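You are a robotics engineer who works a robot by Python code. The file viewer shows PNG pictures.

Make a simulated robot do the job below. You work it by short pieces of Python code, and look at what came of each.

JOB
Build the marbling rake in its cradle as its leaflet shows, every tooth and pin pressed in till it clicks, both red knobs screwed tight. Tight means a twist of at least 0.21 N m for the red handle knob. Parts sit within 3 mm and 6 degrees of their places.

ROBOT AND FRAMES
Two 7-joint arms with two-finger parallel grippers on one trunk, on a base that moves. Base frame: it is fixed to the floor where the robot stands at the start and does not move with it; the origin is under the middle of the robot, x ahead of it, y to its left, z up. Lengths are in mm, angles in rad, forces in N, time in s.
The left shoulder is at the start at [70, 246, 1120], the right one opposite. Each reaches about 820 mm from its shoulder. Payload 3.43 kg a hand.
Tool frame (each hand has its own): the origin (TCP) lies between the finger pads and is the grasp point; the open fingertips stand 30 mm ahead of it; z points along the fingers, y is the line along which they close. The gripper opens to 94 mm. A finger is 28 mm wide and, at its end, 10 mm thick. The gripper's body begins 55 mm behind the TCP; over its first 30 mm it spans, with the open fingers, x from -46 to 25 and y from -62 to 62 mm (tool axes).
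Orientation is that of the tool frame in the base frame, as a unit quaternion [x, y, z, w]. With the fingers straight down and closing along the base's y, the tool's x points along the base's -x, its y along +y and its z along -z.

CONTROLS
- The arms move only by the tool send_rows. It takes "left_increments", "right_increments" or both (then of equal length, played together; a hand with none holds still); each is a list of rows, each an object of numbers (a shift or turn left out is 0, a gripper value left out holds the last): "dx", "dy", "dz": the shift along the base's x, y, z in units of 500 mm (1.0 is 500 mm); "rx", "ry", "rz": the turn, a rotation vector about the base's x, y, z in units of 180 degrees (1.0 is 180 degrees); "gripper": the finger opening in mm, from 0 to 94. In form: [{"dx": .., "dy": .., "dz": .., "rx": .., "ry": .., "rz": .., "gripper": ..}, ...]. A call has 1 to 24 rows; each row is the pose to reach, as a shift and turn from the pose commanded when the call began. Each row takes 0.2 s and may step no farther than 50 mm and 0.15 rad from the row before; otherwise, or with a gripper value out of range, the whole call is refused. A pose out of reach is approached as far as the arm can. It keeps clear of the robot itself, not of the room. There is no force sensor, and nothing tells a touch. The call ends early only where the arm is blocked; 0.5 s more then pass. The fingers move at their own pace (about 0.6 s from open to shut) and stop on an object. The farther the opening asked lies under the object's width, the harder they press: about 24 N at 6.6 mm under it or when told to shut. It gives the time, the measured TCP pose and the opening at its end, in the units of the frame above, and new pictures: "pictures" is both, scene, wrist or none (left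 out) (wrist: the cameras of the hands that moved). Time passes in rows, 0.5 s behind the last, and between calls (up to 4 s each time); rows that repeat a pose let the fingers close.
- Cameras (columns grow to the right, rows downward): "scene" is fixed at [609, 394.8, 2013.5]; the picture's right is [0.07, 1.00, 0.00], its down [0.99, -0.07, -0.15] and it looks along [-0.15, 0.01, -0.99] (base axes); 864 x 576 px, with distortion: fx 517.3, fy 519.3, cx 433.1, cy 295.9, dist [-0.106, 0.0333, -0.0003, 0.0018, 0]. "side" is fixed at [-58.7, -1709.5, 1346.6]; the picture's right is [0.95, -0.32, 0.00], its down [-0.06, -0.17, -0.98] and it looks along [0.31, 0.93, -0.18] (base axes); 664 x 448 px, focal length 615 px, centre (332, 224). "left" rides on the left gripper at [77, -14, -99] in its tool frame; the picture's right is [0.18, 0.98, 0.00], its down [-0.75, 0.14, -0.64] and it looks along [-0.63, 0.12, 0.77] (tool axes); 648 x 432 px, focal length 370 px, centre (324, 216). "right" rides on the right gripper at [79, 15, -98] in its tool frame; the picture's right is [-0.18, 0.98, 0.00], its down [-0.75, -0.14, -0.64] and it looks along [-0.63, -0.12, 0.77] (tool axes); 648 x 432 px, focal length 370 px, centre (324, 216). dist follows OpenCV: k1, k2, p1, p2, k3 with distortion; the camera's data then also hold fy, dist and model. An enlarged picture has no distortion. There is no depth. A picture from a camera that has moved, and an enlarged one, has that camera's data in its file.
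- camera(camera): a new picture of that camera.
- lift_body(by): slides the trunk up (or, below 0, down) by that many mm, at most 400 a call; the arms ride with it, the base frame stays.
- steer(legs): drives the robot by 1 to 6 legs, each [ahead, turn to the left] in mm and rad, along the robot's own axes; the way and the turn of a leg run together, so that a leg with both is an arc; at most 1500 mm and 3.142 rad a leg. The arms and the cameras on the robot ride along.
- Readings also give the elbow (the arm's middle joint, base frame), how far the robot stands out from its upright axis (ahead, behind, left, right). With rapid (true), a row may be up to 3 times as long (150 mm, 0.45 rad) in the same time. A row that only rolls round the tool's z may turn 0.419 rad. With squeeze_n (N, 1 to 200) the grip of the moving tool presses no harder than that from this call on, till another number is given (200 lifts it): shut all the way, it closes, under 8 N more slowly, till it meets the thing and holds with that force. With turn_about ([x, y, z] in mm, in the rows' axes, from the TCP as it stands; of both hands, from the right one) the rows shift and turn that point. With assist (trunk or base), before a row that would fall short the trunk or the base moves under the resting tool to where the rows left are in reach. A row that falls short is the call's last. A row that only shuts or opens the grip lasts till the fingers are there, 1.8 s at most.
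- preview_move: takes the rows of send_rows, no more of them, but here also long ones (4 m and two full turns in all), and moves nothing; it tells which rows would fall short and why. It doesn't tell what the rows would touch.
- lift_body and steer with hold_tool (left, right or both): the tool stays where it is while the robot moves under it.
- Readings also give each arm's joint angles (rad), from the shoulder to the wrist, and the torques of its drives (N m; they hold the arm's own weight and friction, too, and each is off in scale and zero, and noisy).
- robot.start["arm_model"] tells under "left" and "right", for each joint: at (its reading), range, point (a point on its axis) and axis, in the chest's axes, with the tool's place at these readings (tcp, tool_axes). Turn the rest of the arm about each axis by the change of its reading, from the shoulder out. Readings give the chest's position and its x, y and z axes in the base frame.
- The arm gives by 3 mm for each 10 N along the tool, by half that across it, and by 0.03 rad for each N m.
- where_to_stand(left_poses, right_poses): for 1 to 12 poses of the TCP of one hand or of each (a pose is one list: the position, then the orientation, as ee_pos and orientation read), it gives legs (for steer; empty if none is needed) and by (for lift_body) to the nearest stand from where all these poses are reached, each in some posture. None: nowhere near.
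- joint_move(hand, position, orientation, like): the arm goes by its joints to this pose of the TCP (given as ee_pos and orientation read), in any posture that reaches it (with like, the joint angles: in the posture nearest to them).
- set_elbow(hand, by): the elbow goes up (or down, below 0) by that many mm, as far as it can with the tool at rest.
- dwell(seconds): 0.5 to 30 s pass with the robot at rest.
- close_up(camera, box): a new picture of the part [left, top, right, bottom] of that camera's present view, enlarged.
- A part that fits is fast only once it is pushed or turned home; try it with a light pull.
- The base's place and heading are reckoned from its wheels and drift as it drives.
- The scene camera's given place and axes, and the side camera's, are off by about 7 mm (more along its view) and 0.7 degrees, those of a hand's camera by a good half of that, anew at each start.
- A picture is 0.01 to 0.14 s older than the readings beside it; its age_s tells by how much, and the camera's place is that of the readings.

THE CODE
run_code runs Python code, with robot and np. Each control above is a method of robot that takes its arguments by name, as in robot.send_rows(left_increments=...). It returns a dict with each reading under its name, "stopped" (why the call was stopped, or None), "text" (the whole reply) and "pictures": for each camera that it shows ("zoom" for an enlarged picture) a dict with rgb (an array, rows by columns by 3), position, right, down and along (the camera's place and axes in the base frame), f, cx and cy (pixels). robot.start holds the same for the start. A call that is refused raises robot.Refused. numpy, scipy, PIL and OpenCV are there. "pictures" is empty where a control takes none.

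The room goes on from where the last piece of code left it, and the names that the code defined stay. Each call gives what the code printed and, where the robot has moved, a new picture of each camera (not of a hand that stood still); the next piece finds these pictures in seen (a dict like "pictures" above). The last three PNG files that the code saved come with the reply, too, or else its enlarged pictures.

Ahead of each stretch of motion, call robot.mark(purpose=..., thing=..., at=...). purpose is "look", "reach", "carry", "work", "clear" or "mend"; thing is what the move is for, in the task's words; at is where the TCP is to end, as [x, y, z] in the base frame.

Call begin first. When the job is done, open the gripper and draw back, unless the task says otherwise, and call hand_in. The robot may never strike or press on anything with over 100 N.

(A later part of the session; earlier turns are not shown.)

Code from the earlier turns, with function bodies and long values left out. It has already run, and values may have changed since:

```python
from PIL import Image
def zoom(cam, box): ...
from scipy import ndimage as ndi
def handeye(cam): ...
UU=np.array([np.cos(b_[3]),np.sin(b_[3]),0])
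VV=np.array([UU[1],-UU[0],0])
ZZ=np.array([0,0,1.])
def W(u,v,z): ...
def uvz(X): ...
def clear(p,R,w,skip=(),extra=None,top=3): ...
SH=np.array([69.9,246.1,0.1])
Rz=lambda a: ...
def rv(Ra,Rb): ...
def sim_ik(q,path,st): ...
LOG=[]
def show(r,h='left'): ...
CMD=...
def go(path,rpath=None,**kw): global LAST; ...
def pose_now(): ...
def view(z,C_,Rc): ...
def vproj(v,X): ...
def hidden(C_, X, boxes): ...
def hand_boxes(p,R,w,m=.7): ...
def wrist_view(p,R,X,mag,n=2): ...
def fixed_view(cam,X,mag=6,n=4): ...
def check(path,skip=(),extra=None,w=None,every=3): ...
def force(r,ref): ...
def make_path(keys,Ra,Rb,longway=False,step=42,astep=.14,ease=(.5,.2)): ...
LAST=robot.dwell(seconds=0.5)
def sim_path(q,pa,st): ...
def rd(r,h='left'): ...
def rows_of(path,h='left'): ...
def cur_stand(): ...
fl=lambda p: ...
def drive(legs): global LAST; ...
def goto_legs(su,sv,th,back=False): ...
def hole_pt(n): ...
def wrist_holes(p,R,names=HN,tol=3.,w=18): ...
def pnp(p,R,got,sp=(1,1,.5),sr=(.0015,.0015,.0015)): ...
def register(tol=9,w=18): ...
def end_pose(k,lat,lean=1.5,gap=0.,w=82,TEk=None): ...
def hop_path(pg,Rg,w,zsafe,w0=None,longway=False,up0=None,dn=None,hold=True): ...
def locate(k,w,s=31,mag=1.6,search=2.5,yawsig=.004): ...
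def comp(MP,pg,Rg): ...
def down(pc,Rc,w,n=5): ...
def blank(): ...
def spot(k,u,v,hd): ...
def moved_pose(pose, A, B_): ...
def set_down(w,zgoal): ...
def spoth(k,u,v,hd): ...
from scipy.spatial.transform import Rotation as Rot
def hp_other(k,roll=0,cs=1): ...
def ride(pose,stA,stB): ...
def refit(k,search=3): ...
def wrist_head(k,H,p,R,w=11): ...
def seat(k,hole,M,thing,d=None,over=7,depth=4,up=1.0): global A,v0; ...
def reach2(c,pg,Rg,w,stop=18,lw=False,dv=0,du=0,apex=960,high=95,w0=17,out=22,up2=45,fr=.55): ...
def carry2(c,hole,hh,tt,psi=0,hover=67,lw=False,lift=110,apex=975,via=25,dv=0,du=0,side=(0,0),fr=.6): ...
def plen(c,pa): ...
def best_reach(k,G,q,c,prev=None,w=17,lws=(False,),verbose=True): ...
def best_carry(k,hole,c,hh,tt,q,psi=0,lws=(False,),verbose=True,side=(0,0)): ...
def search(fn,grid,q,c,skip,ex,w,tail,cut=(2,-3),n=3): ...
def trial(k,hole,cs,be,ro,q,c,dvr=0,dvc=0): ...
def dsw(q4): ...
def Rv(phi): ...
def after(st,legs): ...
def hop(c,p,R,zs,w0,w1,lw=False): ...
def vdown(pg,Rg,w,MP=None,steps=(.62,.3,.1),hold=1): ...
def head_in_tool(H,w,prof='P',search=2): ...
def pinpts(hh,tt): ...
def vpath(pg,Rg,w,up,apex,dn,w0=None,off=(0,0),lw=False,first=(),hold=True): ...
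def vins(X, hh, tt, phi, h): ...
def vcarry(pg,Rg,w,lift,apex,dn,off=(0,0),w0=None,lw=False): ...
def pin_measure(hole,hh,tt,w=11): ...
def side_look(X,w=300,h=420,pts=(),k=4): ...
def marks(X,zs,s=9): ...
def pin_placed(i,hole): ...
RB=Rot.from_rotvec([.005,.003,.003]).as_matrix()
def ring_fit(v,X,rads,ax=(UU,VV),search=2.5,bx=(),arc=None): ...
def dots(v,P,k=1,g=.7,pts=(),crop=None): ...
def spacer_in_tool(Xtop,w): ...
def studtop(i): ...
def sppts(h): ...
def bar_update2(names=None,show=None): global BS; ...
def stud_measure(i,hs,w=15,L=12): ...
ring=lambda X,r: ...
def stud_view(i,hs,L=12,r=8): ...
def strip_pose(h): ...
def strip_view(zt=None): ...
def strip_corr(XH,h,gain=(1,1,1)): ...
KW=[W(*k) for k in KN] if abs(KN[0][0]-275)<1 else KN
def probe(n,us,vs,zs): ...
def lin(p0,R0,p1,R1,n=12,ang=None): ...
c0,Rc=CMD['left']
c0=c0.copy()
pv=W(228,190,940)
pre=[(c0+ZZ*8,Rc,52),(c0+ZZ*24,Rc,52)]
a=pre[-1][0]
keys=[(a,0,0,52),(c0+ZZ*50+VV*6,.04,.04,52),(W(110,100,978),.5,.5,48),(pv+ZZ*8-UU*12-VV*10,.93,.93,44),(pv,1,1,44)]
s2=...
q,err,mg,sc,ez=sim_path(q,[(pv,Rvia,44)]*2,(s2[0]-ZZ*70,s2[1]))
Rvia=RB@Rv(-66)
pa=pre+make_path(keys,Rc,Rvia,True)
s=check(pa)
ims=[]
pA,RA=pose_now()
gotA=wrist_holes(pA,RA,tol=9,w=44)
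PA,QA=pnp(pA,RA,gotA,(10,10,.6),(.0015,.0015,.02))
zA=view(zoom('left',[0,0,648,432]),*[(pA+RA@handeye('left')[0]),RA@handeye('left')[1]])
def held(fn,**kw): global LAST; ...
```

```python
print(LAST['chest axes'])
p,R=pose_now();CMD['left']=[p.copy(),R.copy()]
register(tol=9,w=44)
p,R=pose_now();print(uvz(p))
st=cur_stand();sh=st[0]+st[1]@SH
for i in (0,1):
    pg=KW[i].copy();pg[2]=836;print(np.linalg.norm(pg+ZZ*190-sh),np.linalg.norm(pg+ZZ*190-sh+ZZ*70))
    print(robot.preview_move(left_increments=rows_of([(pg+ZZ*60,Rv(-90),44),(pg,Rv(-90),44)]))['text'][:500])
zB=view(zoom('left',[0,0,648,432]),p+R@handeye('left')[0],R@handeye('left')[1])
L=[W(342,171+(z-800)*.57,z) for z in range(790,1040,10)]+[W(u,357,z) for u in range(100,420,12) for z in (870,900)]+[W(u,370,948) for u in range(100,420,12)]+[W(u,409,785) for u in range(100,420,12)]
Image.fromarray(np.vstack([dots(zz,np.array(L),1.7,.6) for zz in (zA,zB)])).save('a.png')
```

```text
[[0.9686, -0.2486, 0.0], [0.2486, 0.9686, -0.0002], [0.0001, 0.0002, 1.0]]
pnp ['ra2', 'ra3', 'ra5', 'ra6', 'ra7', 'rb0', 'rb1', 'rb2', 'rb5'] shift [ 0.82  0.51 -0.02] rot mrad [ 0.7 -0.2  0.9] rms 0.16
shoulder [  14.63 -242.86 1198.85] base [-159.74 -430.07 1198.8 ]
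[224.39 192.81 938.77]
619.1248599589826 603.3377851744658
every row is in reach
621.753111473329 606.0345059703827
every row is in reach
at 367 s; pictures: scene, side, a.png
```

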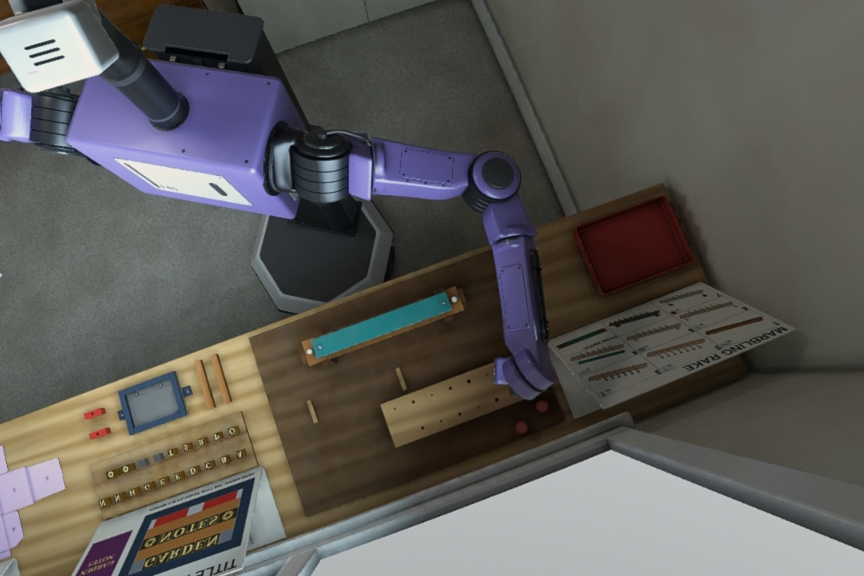

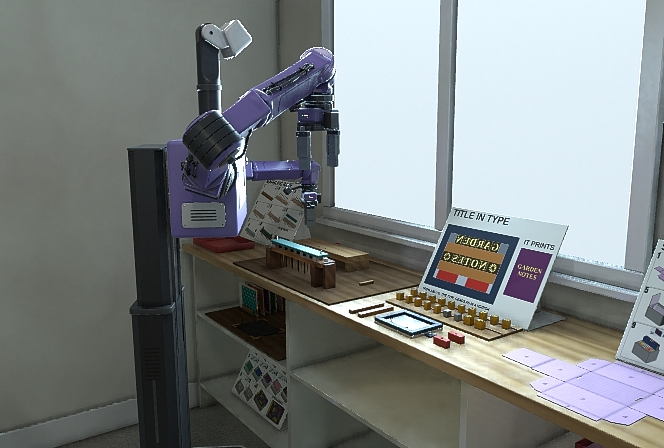

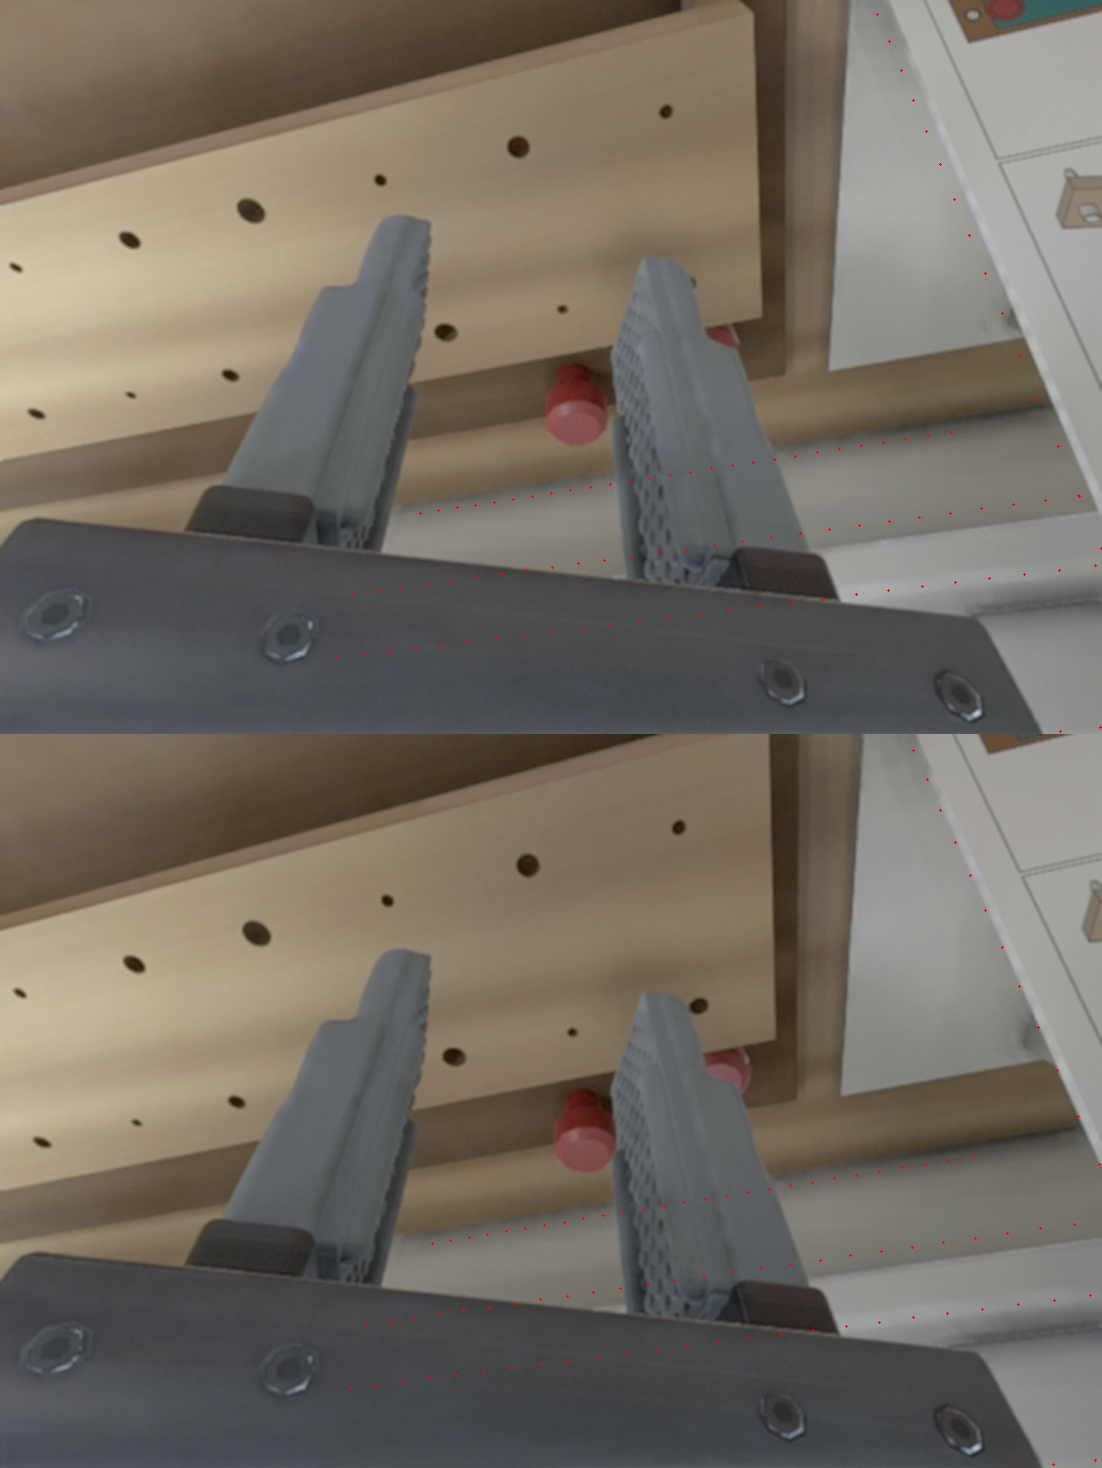

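```python
def poly(X,r,a0,n=6):
    V=[X+r*(np.cos(np.radians(a0+30*k))*UU+np.sin(np.radians(a0+30*k))*VV) for k in range(13)]
    return np.array([a+(b-a)*s for a,b in zip(V[:-1],V[1:]) for s in np.arange(n)/n])
def poly_fit(v,X,rings,a0s=np.arange(0,30,2.),bx=(),fixr=False):
    img=np.asarray(v['z']['rgb'],float);sc=v['z']['f']/np.linalg.norm(X-v['C'])
    g=np.sqrt(sum(ndi.gaussian_gradient_magnitude(img[...,c],max(1.,.1*sc))**2 for c in range(3)));g=np.minimum(g,np.percentile(g,99))
    def pts(x): return np.vstack([poly(X+x[0]*UU+x[1]*VV+ZZ*dz,r+(0 if fixr else x[3+i]),x[2]*10) for i,(r,dz) in enumerate(rings)])
    keep=np.ones(72*len(rings),bool) if not len(bx) else ~hidden(v['C'],pts(np.zeros(3+len(rings))),bx)
    def cost(x):
        uv=vproj(v,pts(x)[keep]);return -ndi.map_coordinates(g,[uv[:,1],uv[:,0]],order=1).mean()
    from scipy.optimize import minimize
    best=None
    for a0 in a0s:
        x0=np.zeros(3+len(rings));x0[2]=a0/10
        s=minimize(cost,x0,method='Nelder-Mead',options=dict(initial_simplex=np.vstack([x0,x0+np.eye(len(x0))*.4]),xatol=.01,fatol=.001))
        if best is None or s.fun<best.fun: best=s
    x=best.x;return X+x[0]*UU+x[1]*VV,(x[2]*10)%30,[r+x[3+i] for i,(r,dz) in enumerate(rings)],pts(x)[keep]
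ims=[];KA_=[]
for i in (0,1):
    vs=fixed_view('scene',KW[i],6,6);X,a0,rr,P=poly_fit(vs,KW[i],[(11,0),(16.3,-6)]);print(uvz(X),a0,rr);KA_.append(a0);ims.append(dots(vs,P[::3],6,.6,(),(X,640,640)))
Image.fromarray(np.hstack(ims)).save('a.png')
vw=wrist_view(p,R,KW[1],6,4);Image.fromarray(dots(vw,np.vstack([poly(KW[1],rr[0],a0,1),poly(KW[1]-ZZ*6,rr[1],a0,1),poly(KW[1]-ZZ*20,rr[1],a0,1),ring(KW[1]-ZZ*38,9)]),2,.5,(),(KW[1]-ZZ*15,800,800))).save('b.png')
```

```text
[275.93 291.83 824.91] 20.623505822889282 [np.float64(10.540761978728279), np.float64(15.202855217291072)]
[215.22 319.42 824.91] 29.74919581036652 [np.float64(10.458036498892818), np.float64(15.167598422207302)]
at 367 s; pictures: a.png, b.png
```

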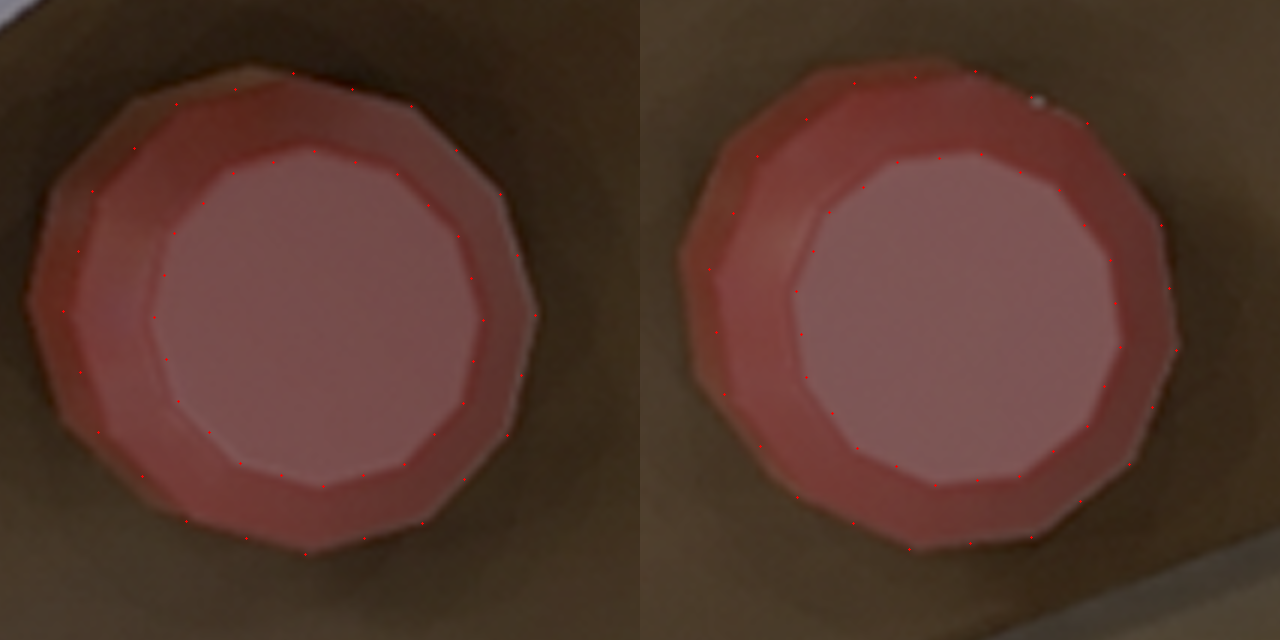

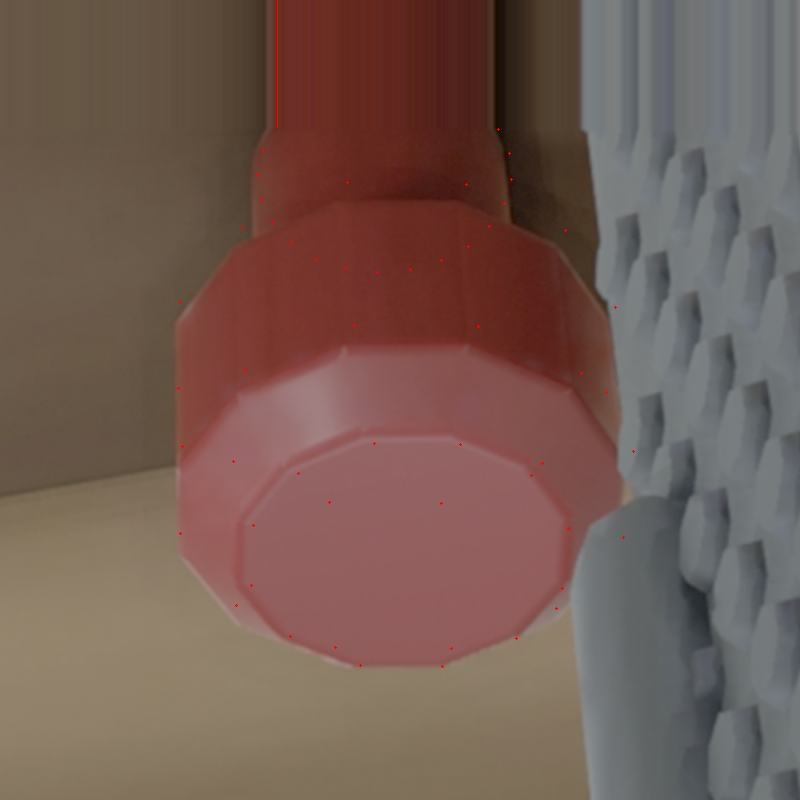

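```python
KW[0]=W(275.9,291.8,824.9);KW[1]=W(215.2,319.4,824.9)
phk=[-84.4,-75.25];Rg=RB@Rv(phk[0])
c0,Rc=CMD['left'];pt=KW[0].copy();pt[2]=936
pa=make_path([(c0,0,0,44),((c0+pt)/2-UU*3,.5,.5,42),(pt,1,1,40)],Rc,Rg);pa.append(pa[-1])
s=check(pa);assert 'every row' in s
print([clear(pt-ZZ*z,Rg,40,skip=('knob0','knobstem0'),top=2) for z in (0,30,50,70,85,100)])
robot.mark(purpose='reach',thing='red knob',at=fl(KW[0]+ZZ*10))
go(pa)
p,R=pose_now();print(uvz(p),rv(Rv(phk[0]),R)*1000)
vw=wrist_view(p,R,KW[0],4,4)
def knob_pts(X,a0,ax=None): return np.vstack([poly(X,10.5,a0,2),poly(X-ZZ*3.5,15,a0,2),poly(X-ZZ*20,15,a0,1),ring(X-ZZ*38,9)])
A=dots(vw,knob_pts(KW[0],KA_[0]),1.5,.5,(),(KW[0]-ZZ*15,640,640))
Wc=p+ZZ*190;vs=fixed_view('scene',Wc,4,2);B_=dots(vs,np.vstack([ring(Wc,58),ring(Wc,45)]),1.5,.7,[(Wc,(255,0,255))],(Wc,640,640))
Image.fromarray(np.hstack([A,B_])).save('a.png')
```

```text
6 rows; clear: leaf:62 leaf:43 leaf:30 leaf:23 leaf:19 leaf:19
  sim err 0.0 min margin [0.62 0.72 1.7  0.75 1.21 1.01 0.48] end [2.05 1.32 0.51 0.79 1.65 1.49 2.48] [ 205.85  -24.13 1215.8 ]
   every row is in reach
[[(19.3, 'leaf'), (35.0, 'glass')], [(19.3, 'leaf'), (35.0, 'glass')], [(17.2, 'leaf'), (19.6, 'rack')], [(13.8, 'leaf'), (15.0, 'rack')], [(10.5, 'leaf'), (15.0, 'rack')], [(10.5, 'leaf'), (14.5, 'rack')]]
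t 368.3 stop None | uvz [277.67 292.82 936.7 ] read-cmd [0.47 1.98 0.7 ] [-1. -3.  2.] w 41.0 
  q [2.047, 1.323, 0.524, 0.782, 1.648, 1.494, 2.477] tau [11.77, -11.31, 4.13, -2.23, -0.07, -0.13, 0.08] elbow [ 207.  -27. 1216.] chest [116.6, 12.8, 1198.8]
[277.17 292.05 936.97] [ 4.05 -0.04  4.83]
at 368 s; pictures: scene, left, side, a.png
```

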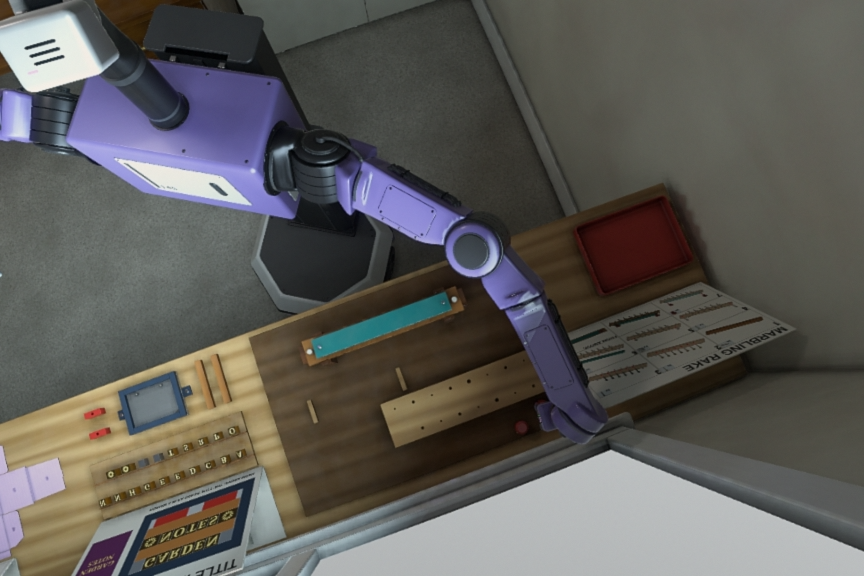

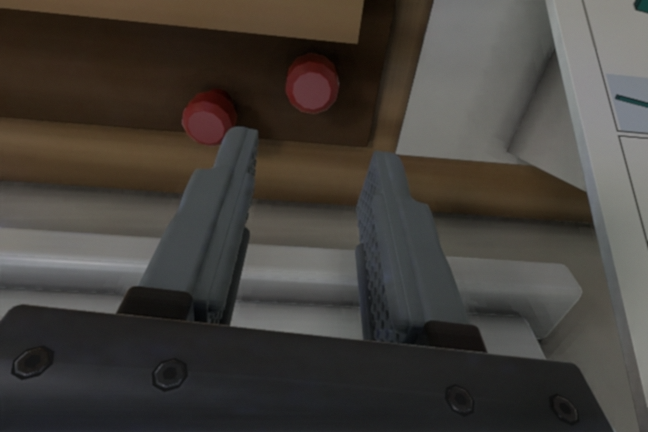

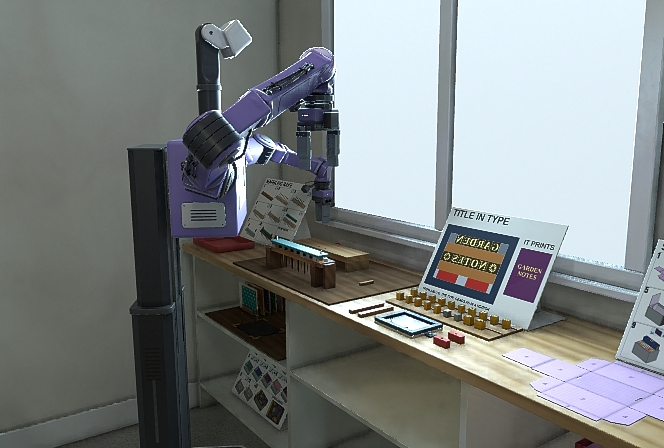

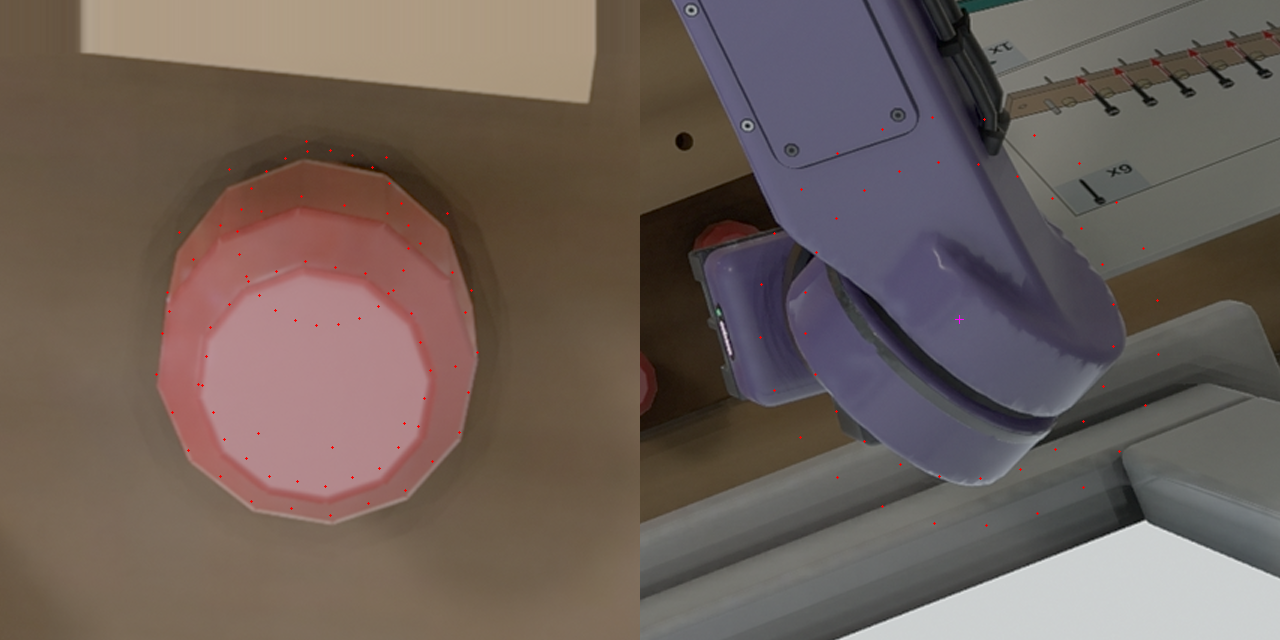

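```python
def trunk(by):
    global LAST
    z0=LAST['chest position'][2];LAST=robot.lift_body(by=by);LOG.append(LAST);dz=LAST['chest position'][2]-z0
    for h in CMD: CMD[h]=[CMD[h][0]+ZZ*dz,CMD[h][1]]
    print(dz);show(LAST)
trunk(-70)
p,R=pose_now();print(uvz(p),rv(Rv(phk[0]),R)*1000)
vw=wrist_view(p,R,KW[0],3,4)
X,a0,rr,P=poly_fit(vw,KW[0],[(10.5,0),(15,-3.5)],a0s=[KA_[0]],bx=hand_boxes(p,R,40),fixr=True);print(uvz(X),a0,'in tool',R.T@(X-p))
Image.fromarray(dots(vw,knob_pts(X,a0),1.5,.5,(),(KW[0]-ZZ*15,800,640))).save('a.png')
```

```text
-67.89999999999986
t 369.6 stop None | uvz [277.37 293.46 868.2 ] read-cmd [1.17 1.88 0.1 ] [-1. -3.  0.] w 41.0 
  q [2.023, 1.321, 0.546, 0.775, 1.648, 1.492, 2.475] tau [10.57, -10.86, 4.11, -2.54, -0.03, -0.09, 0.09] elbow [ 205.  -31. 1146.] chest [116.9, 13.3, 1130.9]
[276.98 293.13 867.86] [ 4.85 -0.35  3.43]
[275.84 292.93 824.9 ] 19.96884494004575 in tool [ 0.15 -1.35 42.95]
at 370 s; pictures: scene, right, left, side, a.png
```

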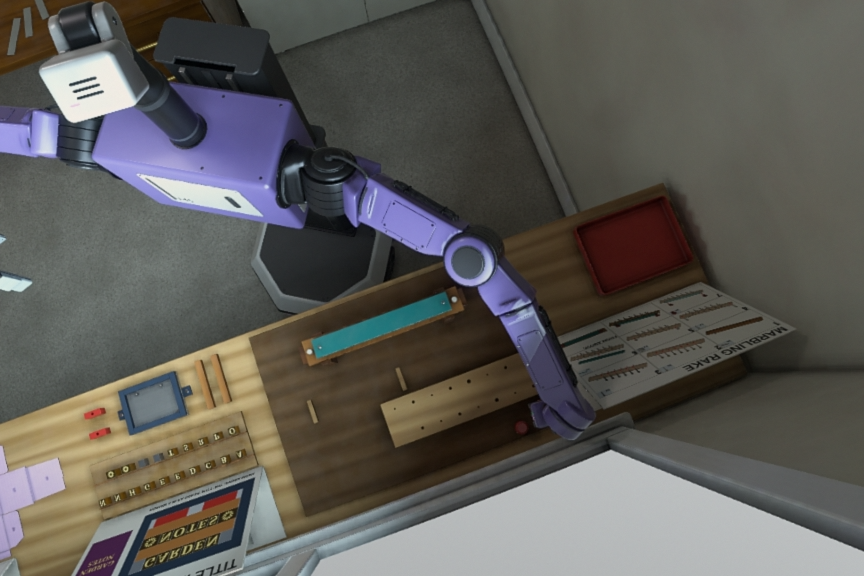

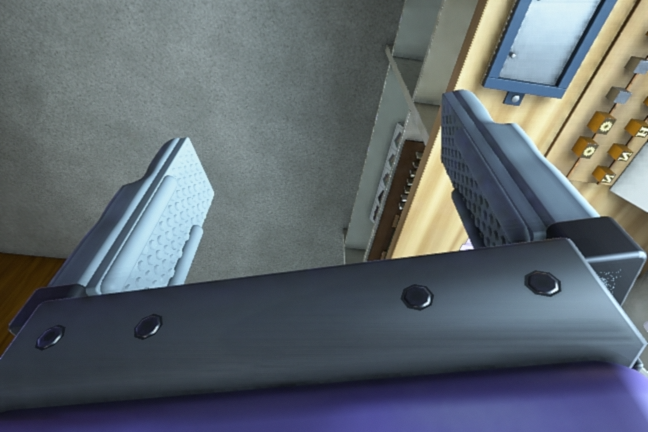

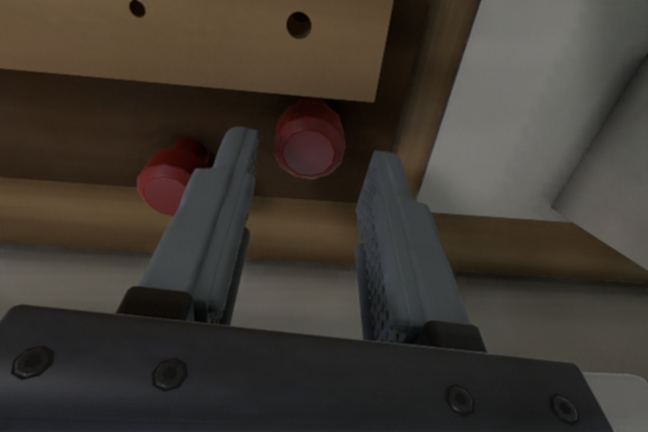

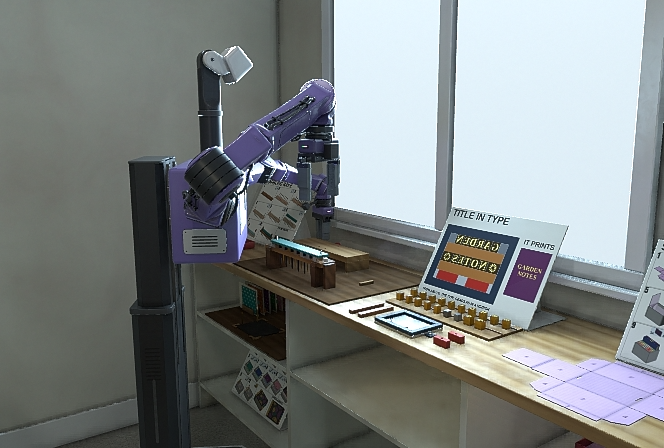

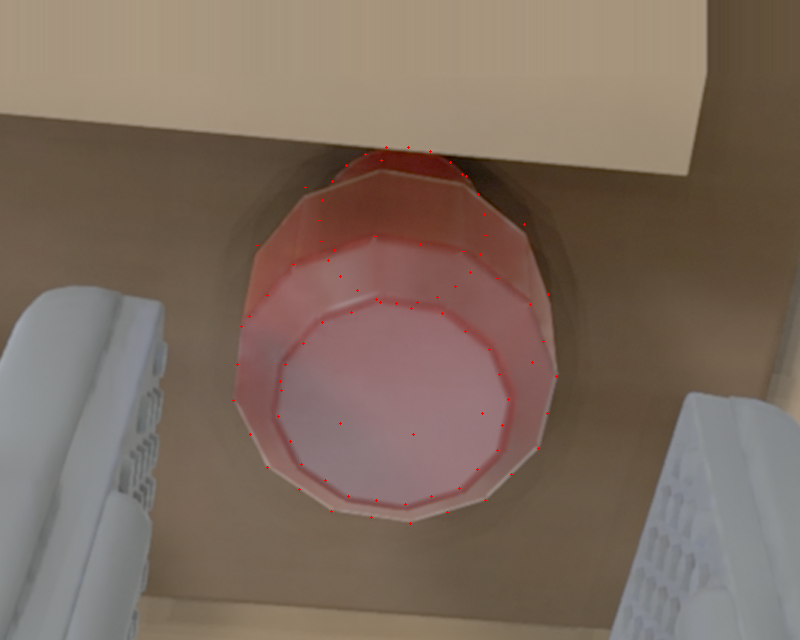

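```python
REF=LAST;pg=X.copy();pg[2]=835.5;Rg=Rv(a0-15-90);KX=X.copy()
c0,Rc=CMD['left'];pc,Rcc=comp((p,R),pg,Rg);pc=pc*[.85,.85,1]+c0*[.15,.15,0];Rcc=Rot.from_rotvec(rv(Rc,Rcc)*.7).as_matrix()@Rc
go([(pc+ZZ*z,Rcc,40) for z in (22,10,3,0,0)])
p,R=pose_now();print(uvz(p),rv(Rg,R)*1000,'force',force(LAST,REF))
vw=wrist_view(p,R,KX,3,4)
X,a0,rr,P=poly_fit(vw,KX,[(10.5,0),(15,-3.5)],a0s=[a0],bx=hand_boxes(p,R,40),fixr=True);print(uvz(X),a0,'in tool',R.T@(X-p))
Image.fromarray(dots(vw,knob_pts(X,a0),1.5,.5,(),(KX-ZZ*10,900,640))).save('a.png')
```

```text
t 370.8 stop None | uvz [275.19 292.38 835.6 ] read-cmd [ 0.65  0.45 -0.14] [ 4. -3.  3.] w 41.0 
  q [1.852, 1.281, 0.59, 0.728, 1.785, 1.401, 2.485] tau [11.91, -6.57, 3.4, -2.78, -0.03, -0.12, 0.07] elbow [ 198.  -16. 1136.] chest [116.8, 13.1, 1131.0]
[275.48 292.56 835.86] [6.96 0.35 0.45] force [-0.9  1.5 -0. ]
[276.59 292.26 824.9 ] 20.21428808726734 in tool [ 0.4   1.   10.96]
at 371 s; pictures: scene, left, side, a.png
```

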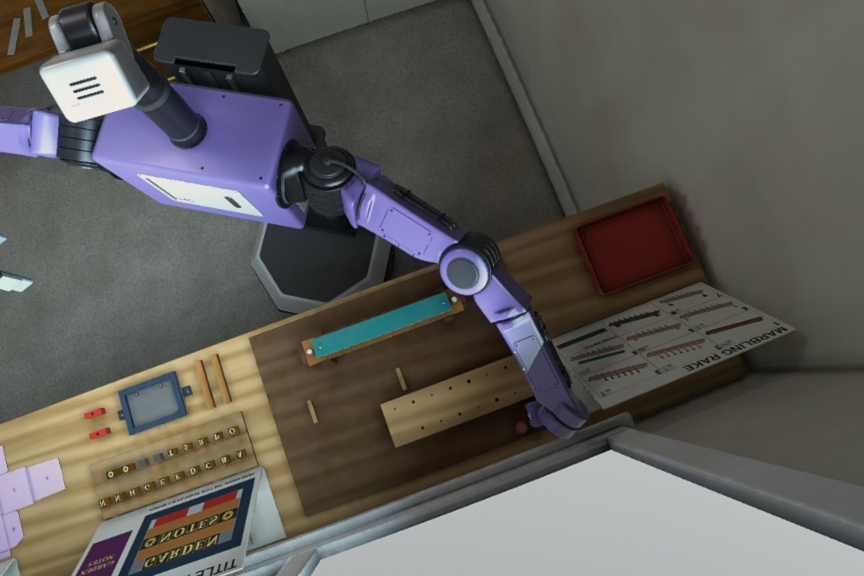

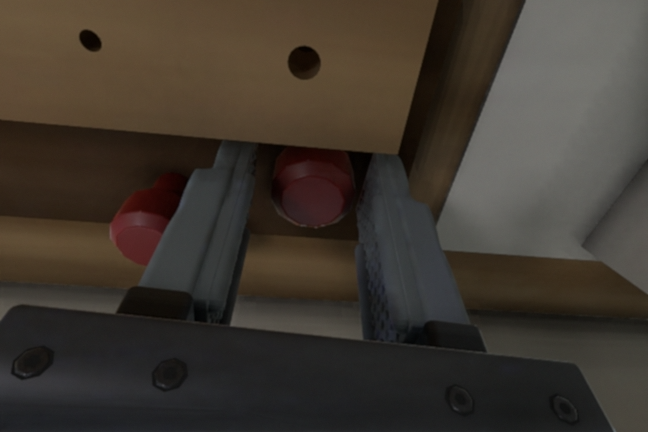

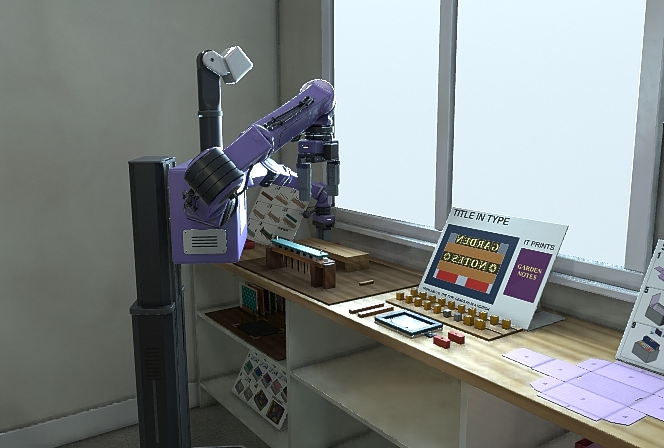

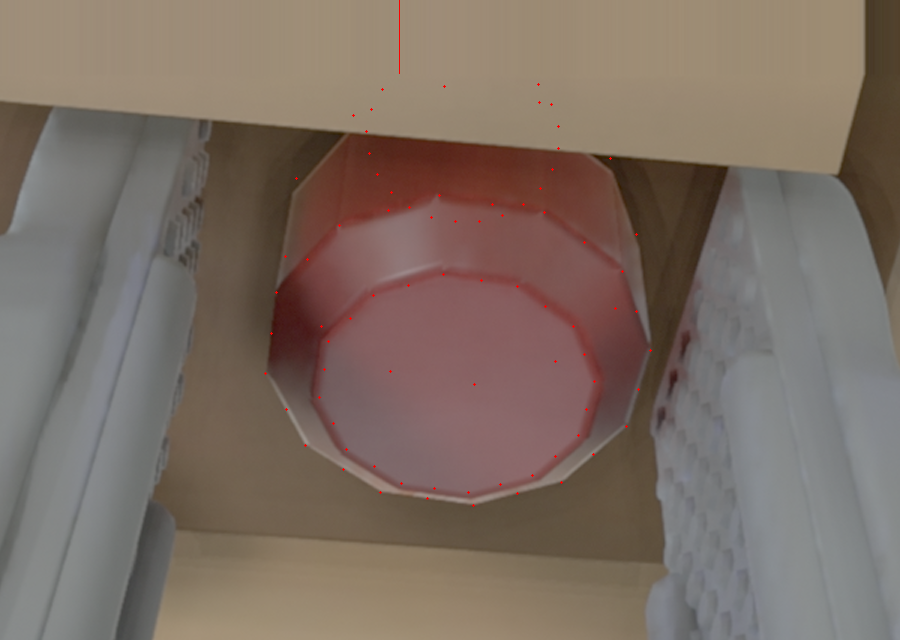

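```python
c0,Rc=CMD['left'];go([(c0,Rc,21)])
p,R=pose_now()
vw=wrist_view(p,R,KX,3,4)
X,a0,rr,P=poly_fit(vw,KX,[(10.8,0),(15,-3.7)],a0s=[a0],bx=hand_boxes(p,R,28.5),fixr=True);hk=R.T@(X-p);print(uvz(X),a0,'in tool',hk,'rot',rv(Rg,R)*1000)
Image.fromarray(dots(vw,knob_pts(X,a0),1.5,.5,(),(KX-ZZ*10,900,640))).save('a.png')
tk=R.T@(-ZZ)
bar_update2(['P0','P1'])
ims=[]
for i in (0,1):
    S=studtop(i)+ZZ*.5;vs=fixed_view('scene',S,6,4);S2,P=ring_fit(vs,S,[(2.05,0)],search=2);print('stud',i,uvz(S2),uvz(S));ims.append(dots(vs,P[::4],8,.8,(),(S,400,400)))
Image.fromarray(np.hstack(ims)).save('b.png')
```

```text
t 371.6 stop None | uvz [275.41 292.34 835.2 ] read-cmd [ 0.55  0.65 -0.54] [ 4. -1.  3.] w 28.1 
  q [1.845, 1.279, 0.592, 0.723, 1.792, 1.401, 2.482] tau [11.22, -7.84, 3.75, -3.2, 0.11, 0.05, 0.03] elbow [ 196.  -21. 1133.] chest [116.5, 13.1, 1131.0]
[276.09 293.2  824.9 ] 20.932725236548777 in tool [-0.61  0.36 10.59] rot [6.74 1.41 0.13]
bar [-0.4  -0.05  0.43] res [[-0.1, 0.0], [0.1, -0.0]]
stud 0 [-143.1    -0.06  904.  ] [-143.4    -0.66  904.  ]
stud 1 [141.15   2.87 904.  ] [142.6    0.57 904.  ]
at 372 s; pictures: scene, left, side, a.png, b.png
```

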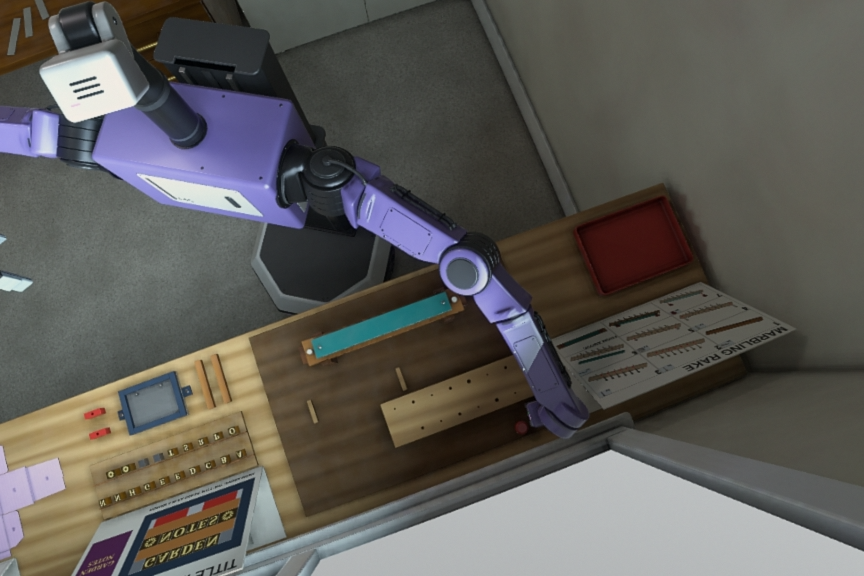

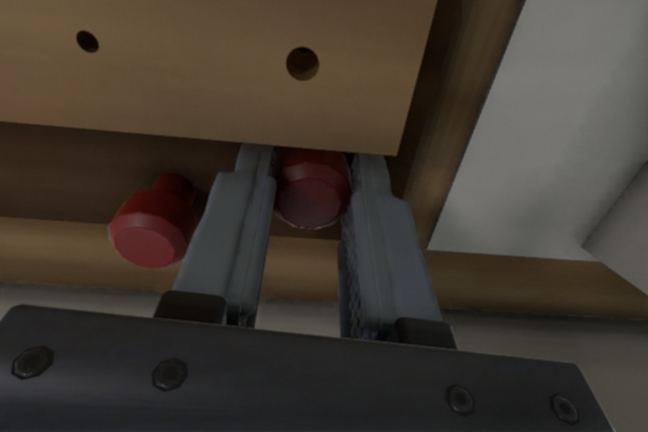

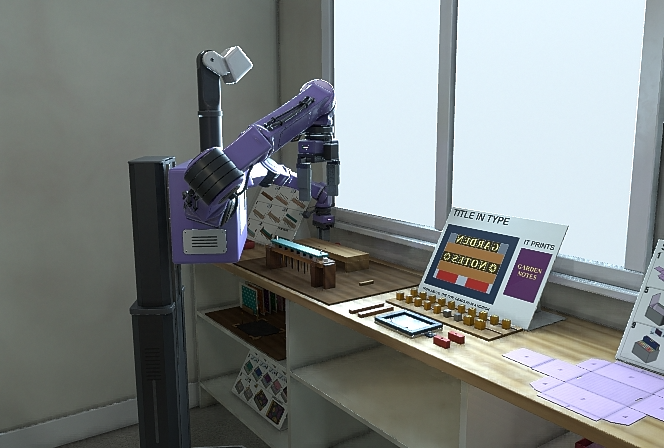

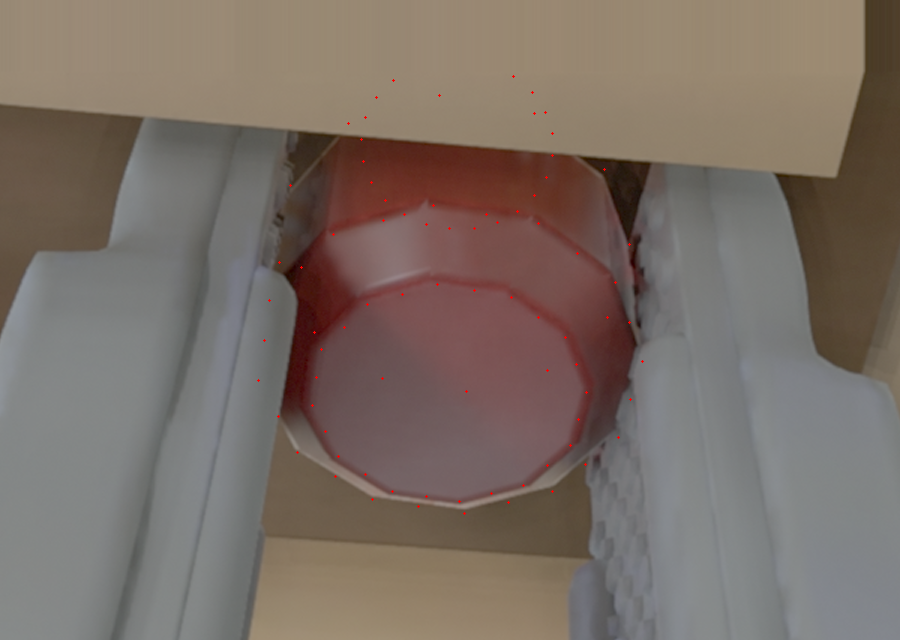

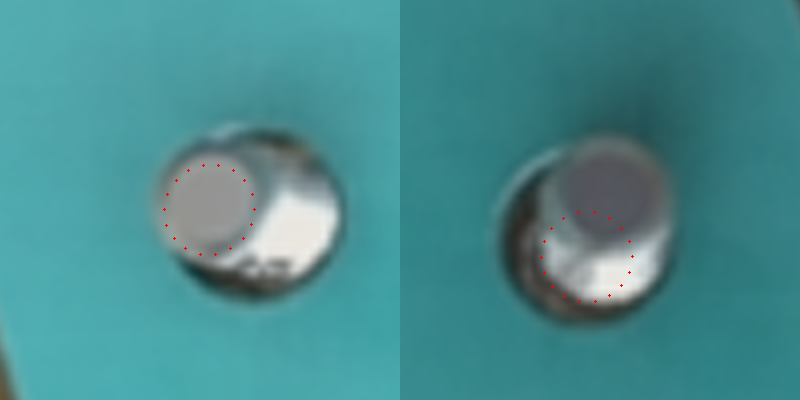

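```python
hk=np.array([-.1,.36,10.6]);LK=37.8;print(tk)
STP=[W(-143.1,-.45,904),W(143.2,.3,904)]
kpts=np.array([hk+[r*np.cos(a),r*np.sin(a),z] for r,z in ((15,0),(15,18),(9.5,LK),(0,LK)) for a in np.arange(12)*np.pi/6])
def knob_pose(S,phi,h):
    R0=Rv(phi);return S+ZZ*h-R0@(hk+tk*LK),R0
ph,Rh=knob_pose(STP[0],-8,22);print(uvz(ph))
c0,Rc=CMD['left'];c0=c0.copy()
pre=[(c0+ZZ*z-UU*d,Rc,None) for z,d in ((6,0),(26,1),(55,3))]
a=pre[-1][0]
keys=[(a,0,0,28),(W(262,280,925),.02,.02,28),(W(190,225,975),.2,.2,28),(W(20,105,1000),.62,.62,28),(W(-125,12,992),.97,.97,28),(ph,1,1,28)]
pa=pre+[(x[0],x[1],None) for x in make_path(keys,Rc,RB@Rh)];pa.append(pa[-1])
s=check(pa,skip=('knob0','knobstem0'),extra=kpts,w=29)
```

```text
[-0.   -0.01  1.  ]
[-143.01   -0.56  974.4 ]
20 rows; clear: mat:3 leaf:11 rack:16 rack:21 rack:31 rack:54 rack:70 rack:81 rack:89 rack:95 rack:99 teal:98 teal:84 teal:70 teal:59 teal:53 stud-1:36 stud-1:27 stud-1:22 stud-1:22
  sim err 0.0 min margin [0.34 0.75 1.51 0.14 1.11 0.49 0.25] end [2.18 1.25 1.06 2.37 1.18 1.81 2.75] [ 190.69  -17.54 1185.08]
   every row is in reach
at 372 s; pictures: scene, side
```

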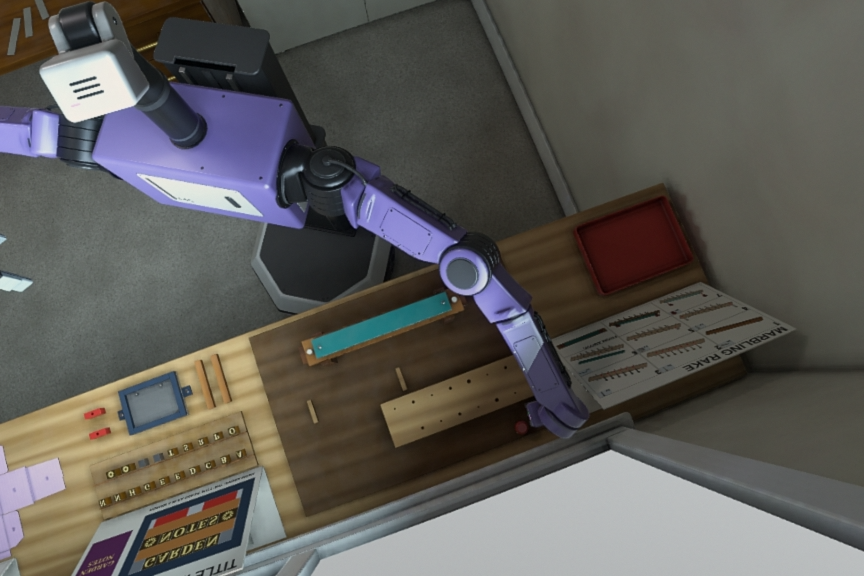

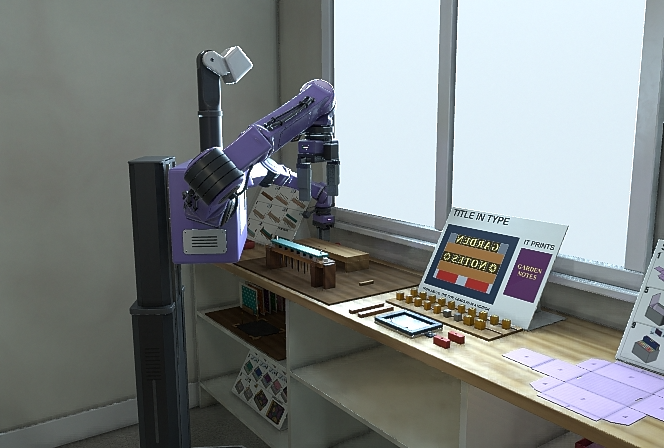

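```python
robot.mark(purpose='carry',thing='red knob onto the right stud',at=fl(ph-ZZ*24))
go(pa)
def knob_view(i,hk,w=28.5,magw=3):
    p,R=pose_now();S=STP[i];top=p+R@hk;bot=p+R@(hk+tk*LK);print('readings: bore-stud',uvz(bot)-uvz(S),'axis tilt',(uvz(top)-uvz(bot))[:2]/LK*1000,'pose-cmd',p-CMD['left'][0])
    vw=wrist_view(p,R,bot-ZZ*5,magw,3);on=lambda z:np.array([bot[0],bot[1],z])
    cap=np.array([p+R@(hk+[r*np.cos(a),r*np.sin(a),z]) for r,z in ((10.8,0),(15,3.7),(15,18)) for a in (np.arange(12)*30+15)*np.pi/180])
    A=dots(vw,np.vstack([cap,ring(bot,9),ring(S,2)[::2],ring(S-ZZ*13,3.7)]),1.6,.65,[(on(S[2]),(255,0,255))],(bot-ZZ*5,600,700))
    print('wrist px/mm',round(1.6*vw['z']['f']/((S-vw['C'])@vw['R'][:,2]),1))
    vs=fixed_view('side',S+ZZ*10);B_=dots(vs,None,6,.75,[(S,(0,0,255)),(S-ZZ*13,(0,0,255))]+[(on(S[2]+z),(255,0,255)) for z in (0,-13)]+[(x,(0,255,0)) for x,_ in marks(bot,(0,10),9)+marks(top,(-4,-18),15)],(S+ZZ*15,560,700))
    Image.fromarray(np.hstack([A,B_])).save('a.png');return p,R,bot
p,R,bot=knob_view(0,hk)
```

```text
t 376.0 stop None | uvz [-141.73    1.31  973.4 ] read-cmd [ 1.43  1.77 -1.  ] [3. 2. 5.] w 27.8 
  q [2.435, 1.199, 0.799, 2.372, 1.292, 1.7, 2.782] tau [10.33, -7.67, 5.96, -1.14, 0.1, -0.11, 0.09] elbow [ 189.  -29. 1208.] chest [116.6, 11.9, 1127.6]
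readings: bore-stud [ 1.68  1.89 20.78] axis tilt [-7.59  8.02] pose-cmd [ 1.5   1.76 -1.22]
wrist px/mm 10.3
at 376 s; pictures: scene, left, side, a.png
```

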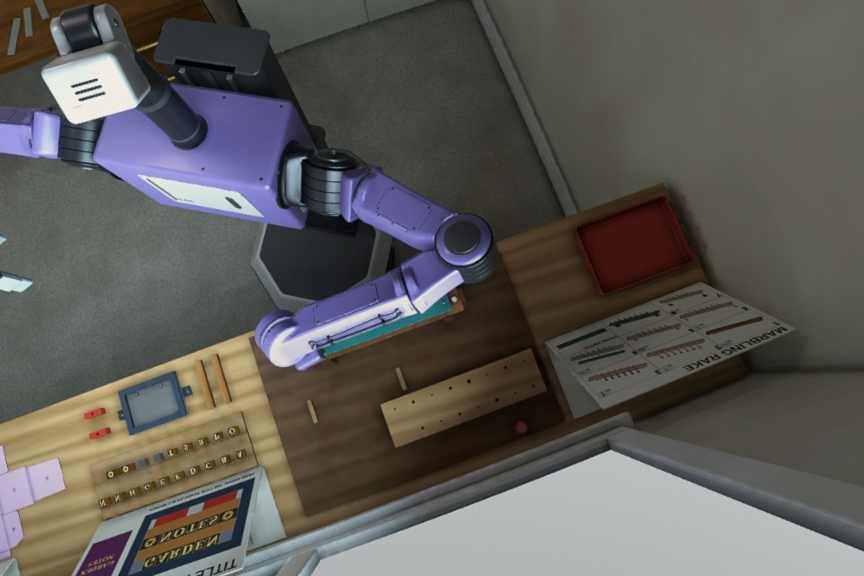

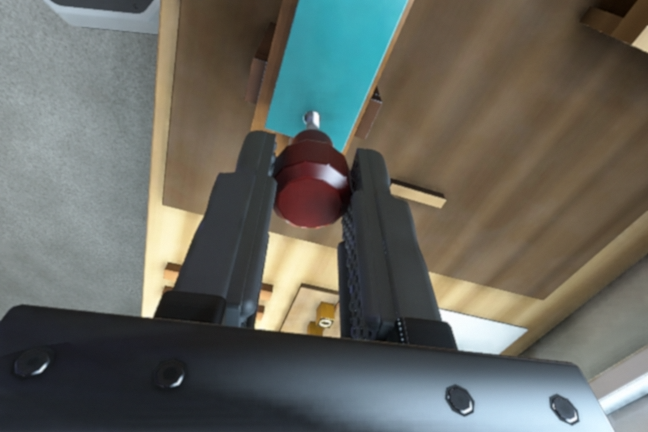

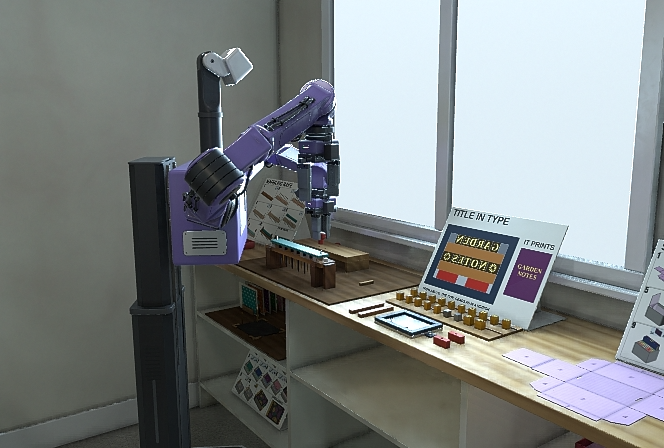

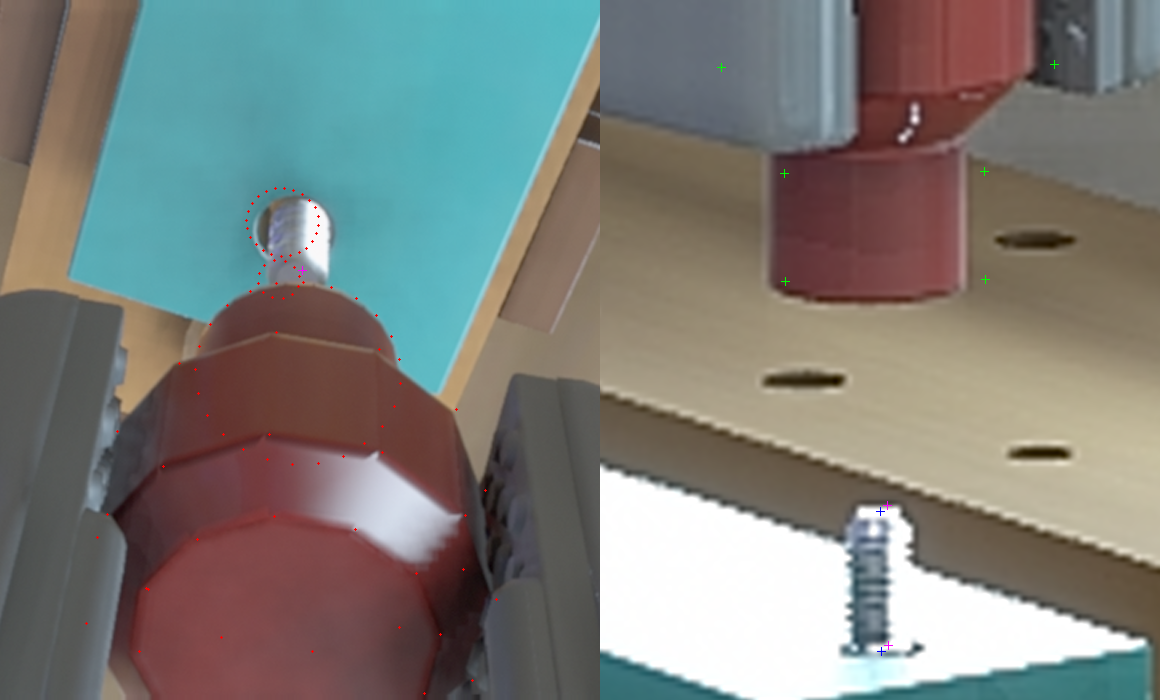

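```python
def tilt_fix(R,g=.7):
    return Rot.from_rotvec(np.cross(R[:,2],-ZZ)*g).as_matrix()
print('hand tilt',np.cross(R[:,2],-ZZ)*1000)
c0,Rc=CMD['left'];dR=tilt_fix(R);b0=c0+Rc@(hk+tk*LK)
c1=b0+dR@(c0-b0)-1.5*UU;R1=dR@Rc
go([(c1-ZZ*z,R1,None) for z in (7,14,17.5,17.5)])
p,R,bot=knob_view(0,hk);print('hand tilt',np.cross(R[:,2],-ZZ)*1000)
```

```text
hand tilt [-7.91 -3.62  0.  ]
t 377.0 stop None | uvz [-143.64    0.73  955.5 ] read-cmd [ 1.11  0.94 -1.4 ] [-4. -4.  4.] w 27.8 
  q [2.393, 1.199, 0.784, 2.381, 1.262, 1.642, 2.82] tau [10.31, -6.04, 5.4, -0.87, -0.05, -0.11, 0.1] elbow [ 188.  -23. 1207.] chest [116.7, 11.9, 1127.6]
readings: bore-stud [-1.2   1.17  2.94] axis tilt [6.15 2.65] pose-cmd [ 0.9   0.53 -1.56]
wrist px/mm 11.3
hand tilt [ 3.72  5.46 -0.  ]
at 377 s; pictures: scene, left, side, a.png
```

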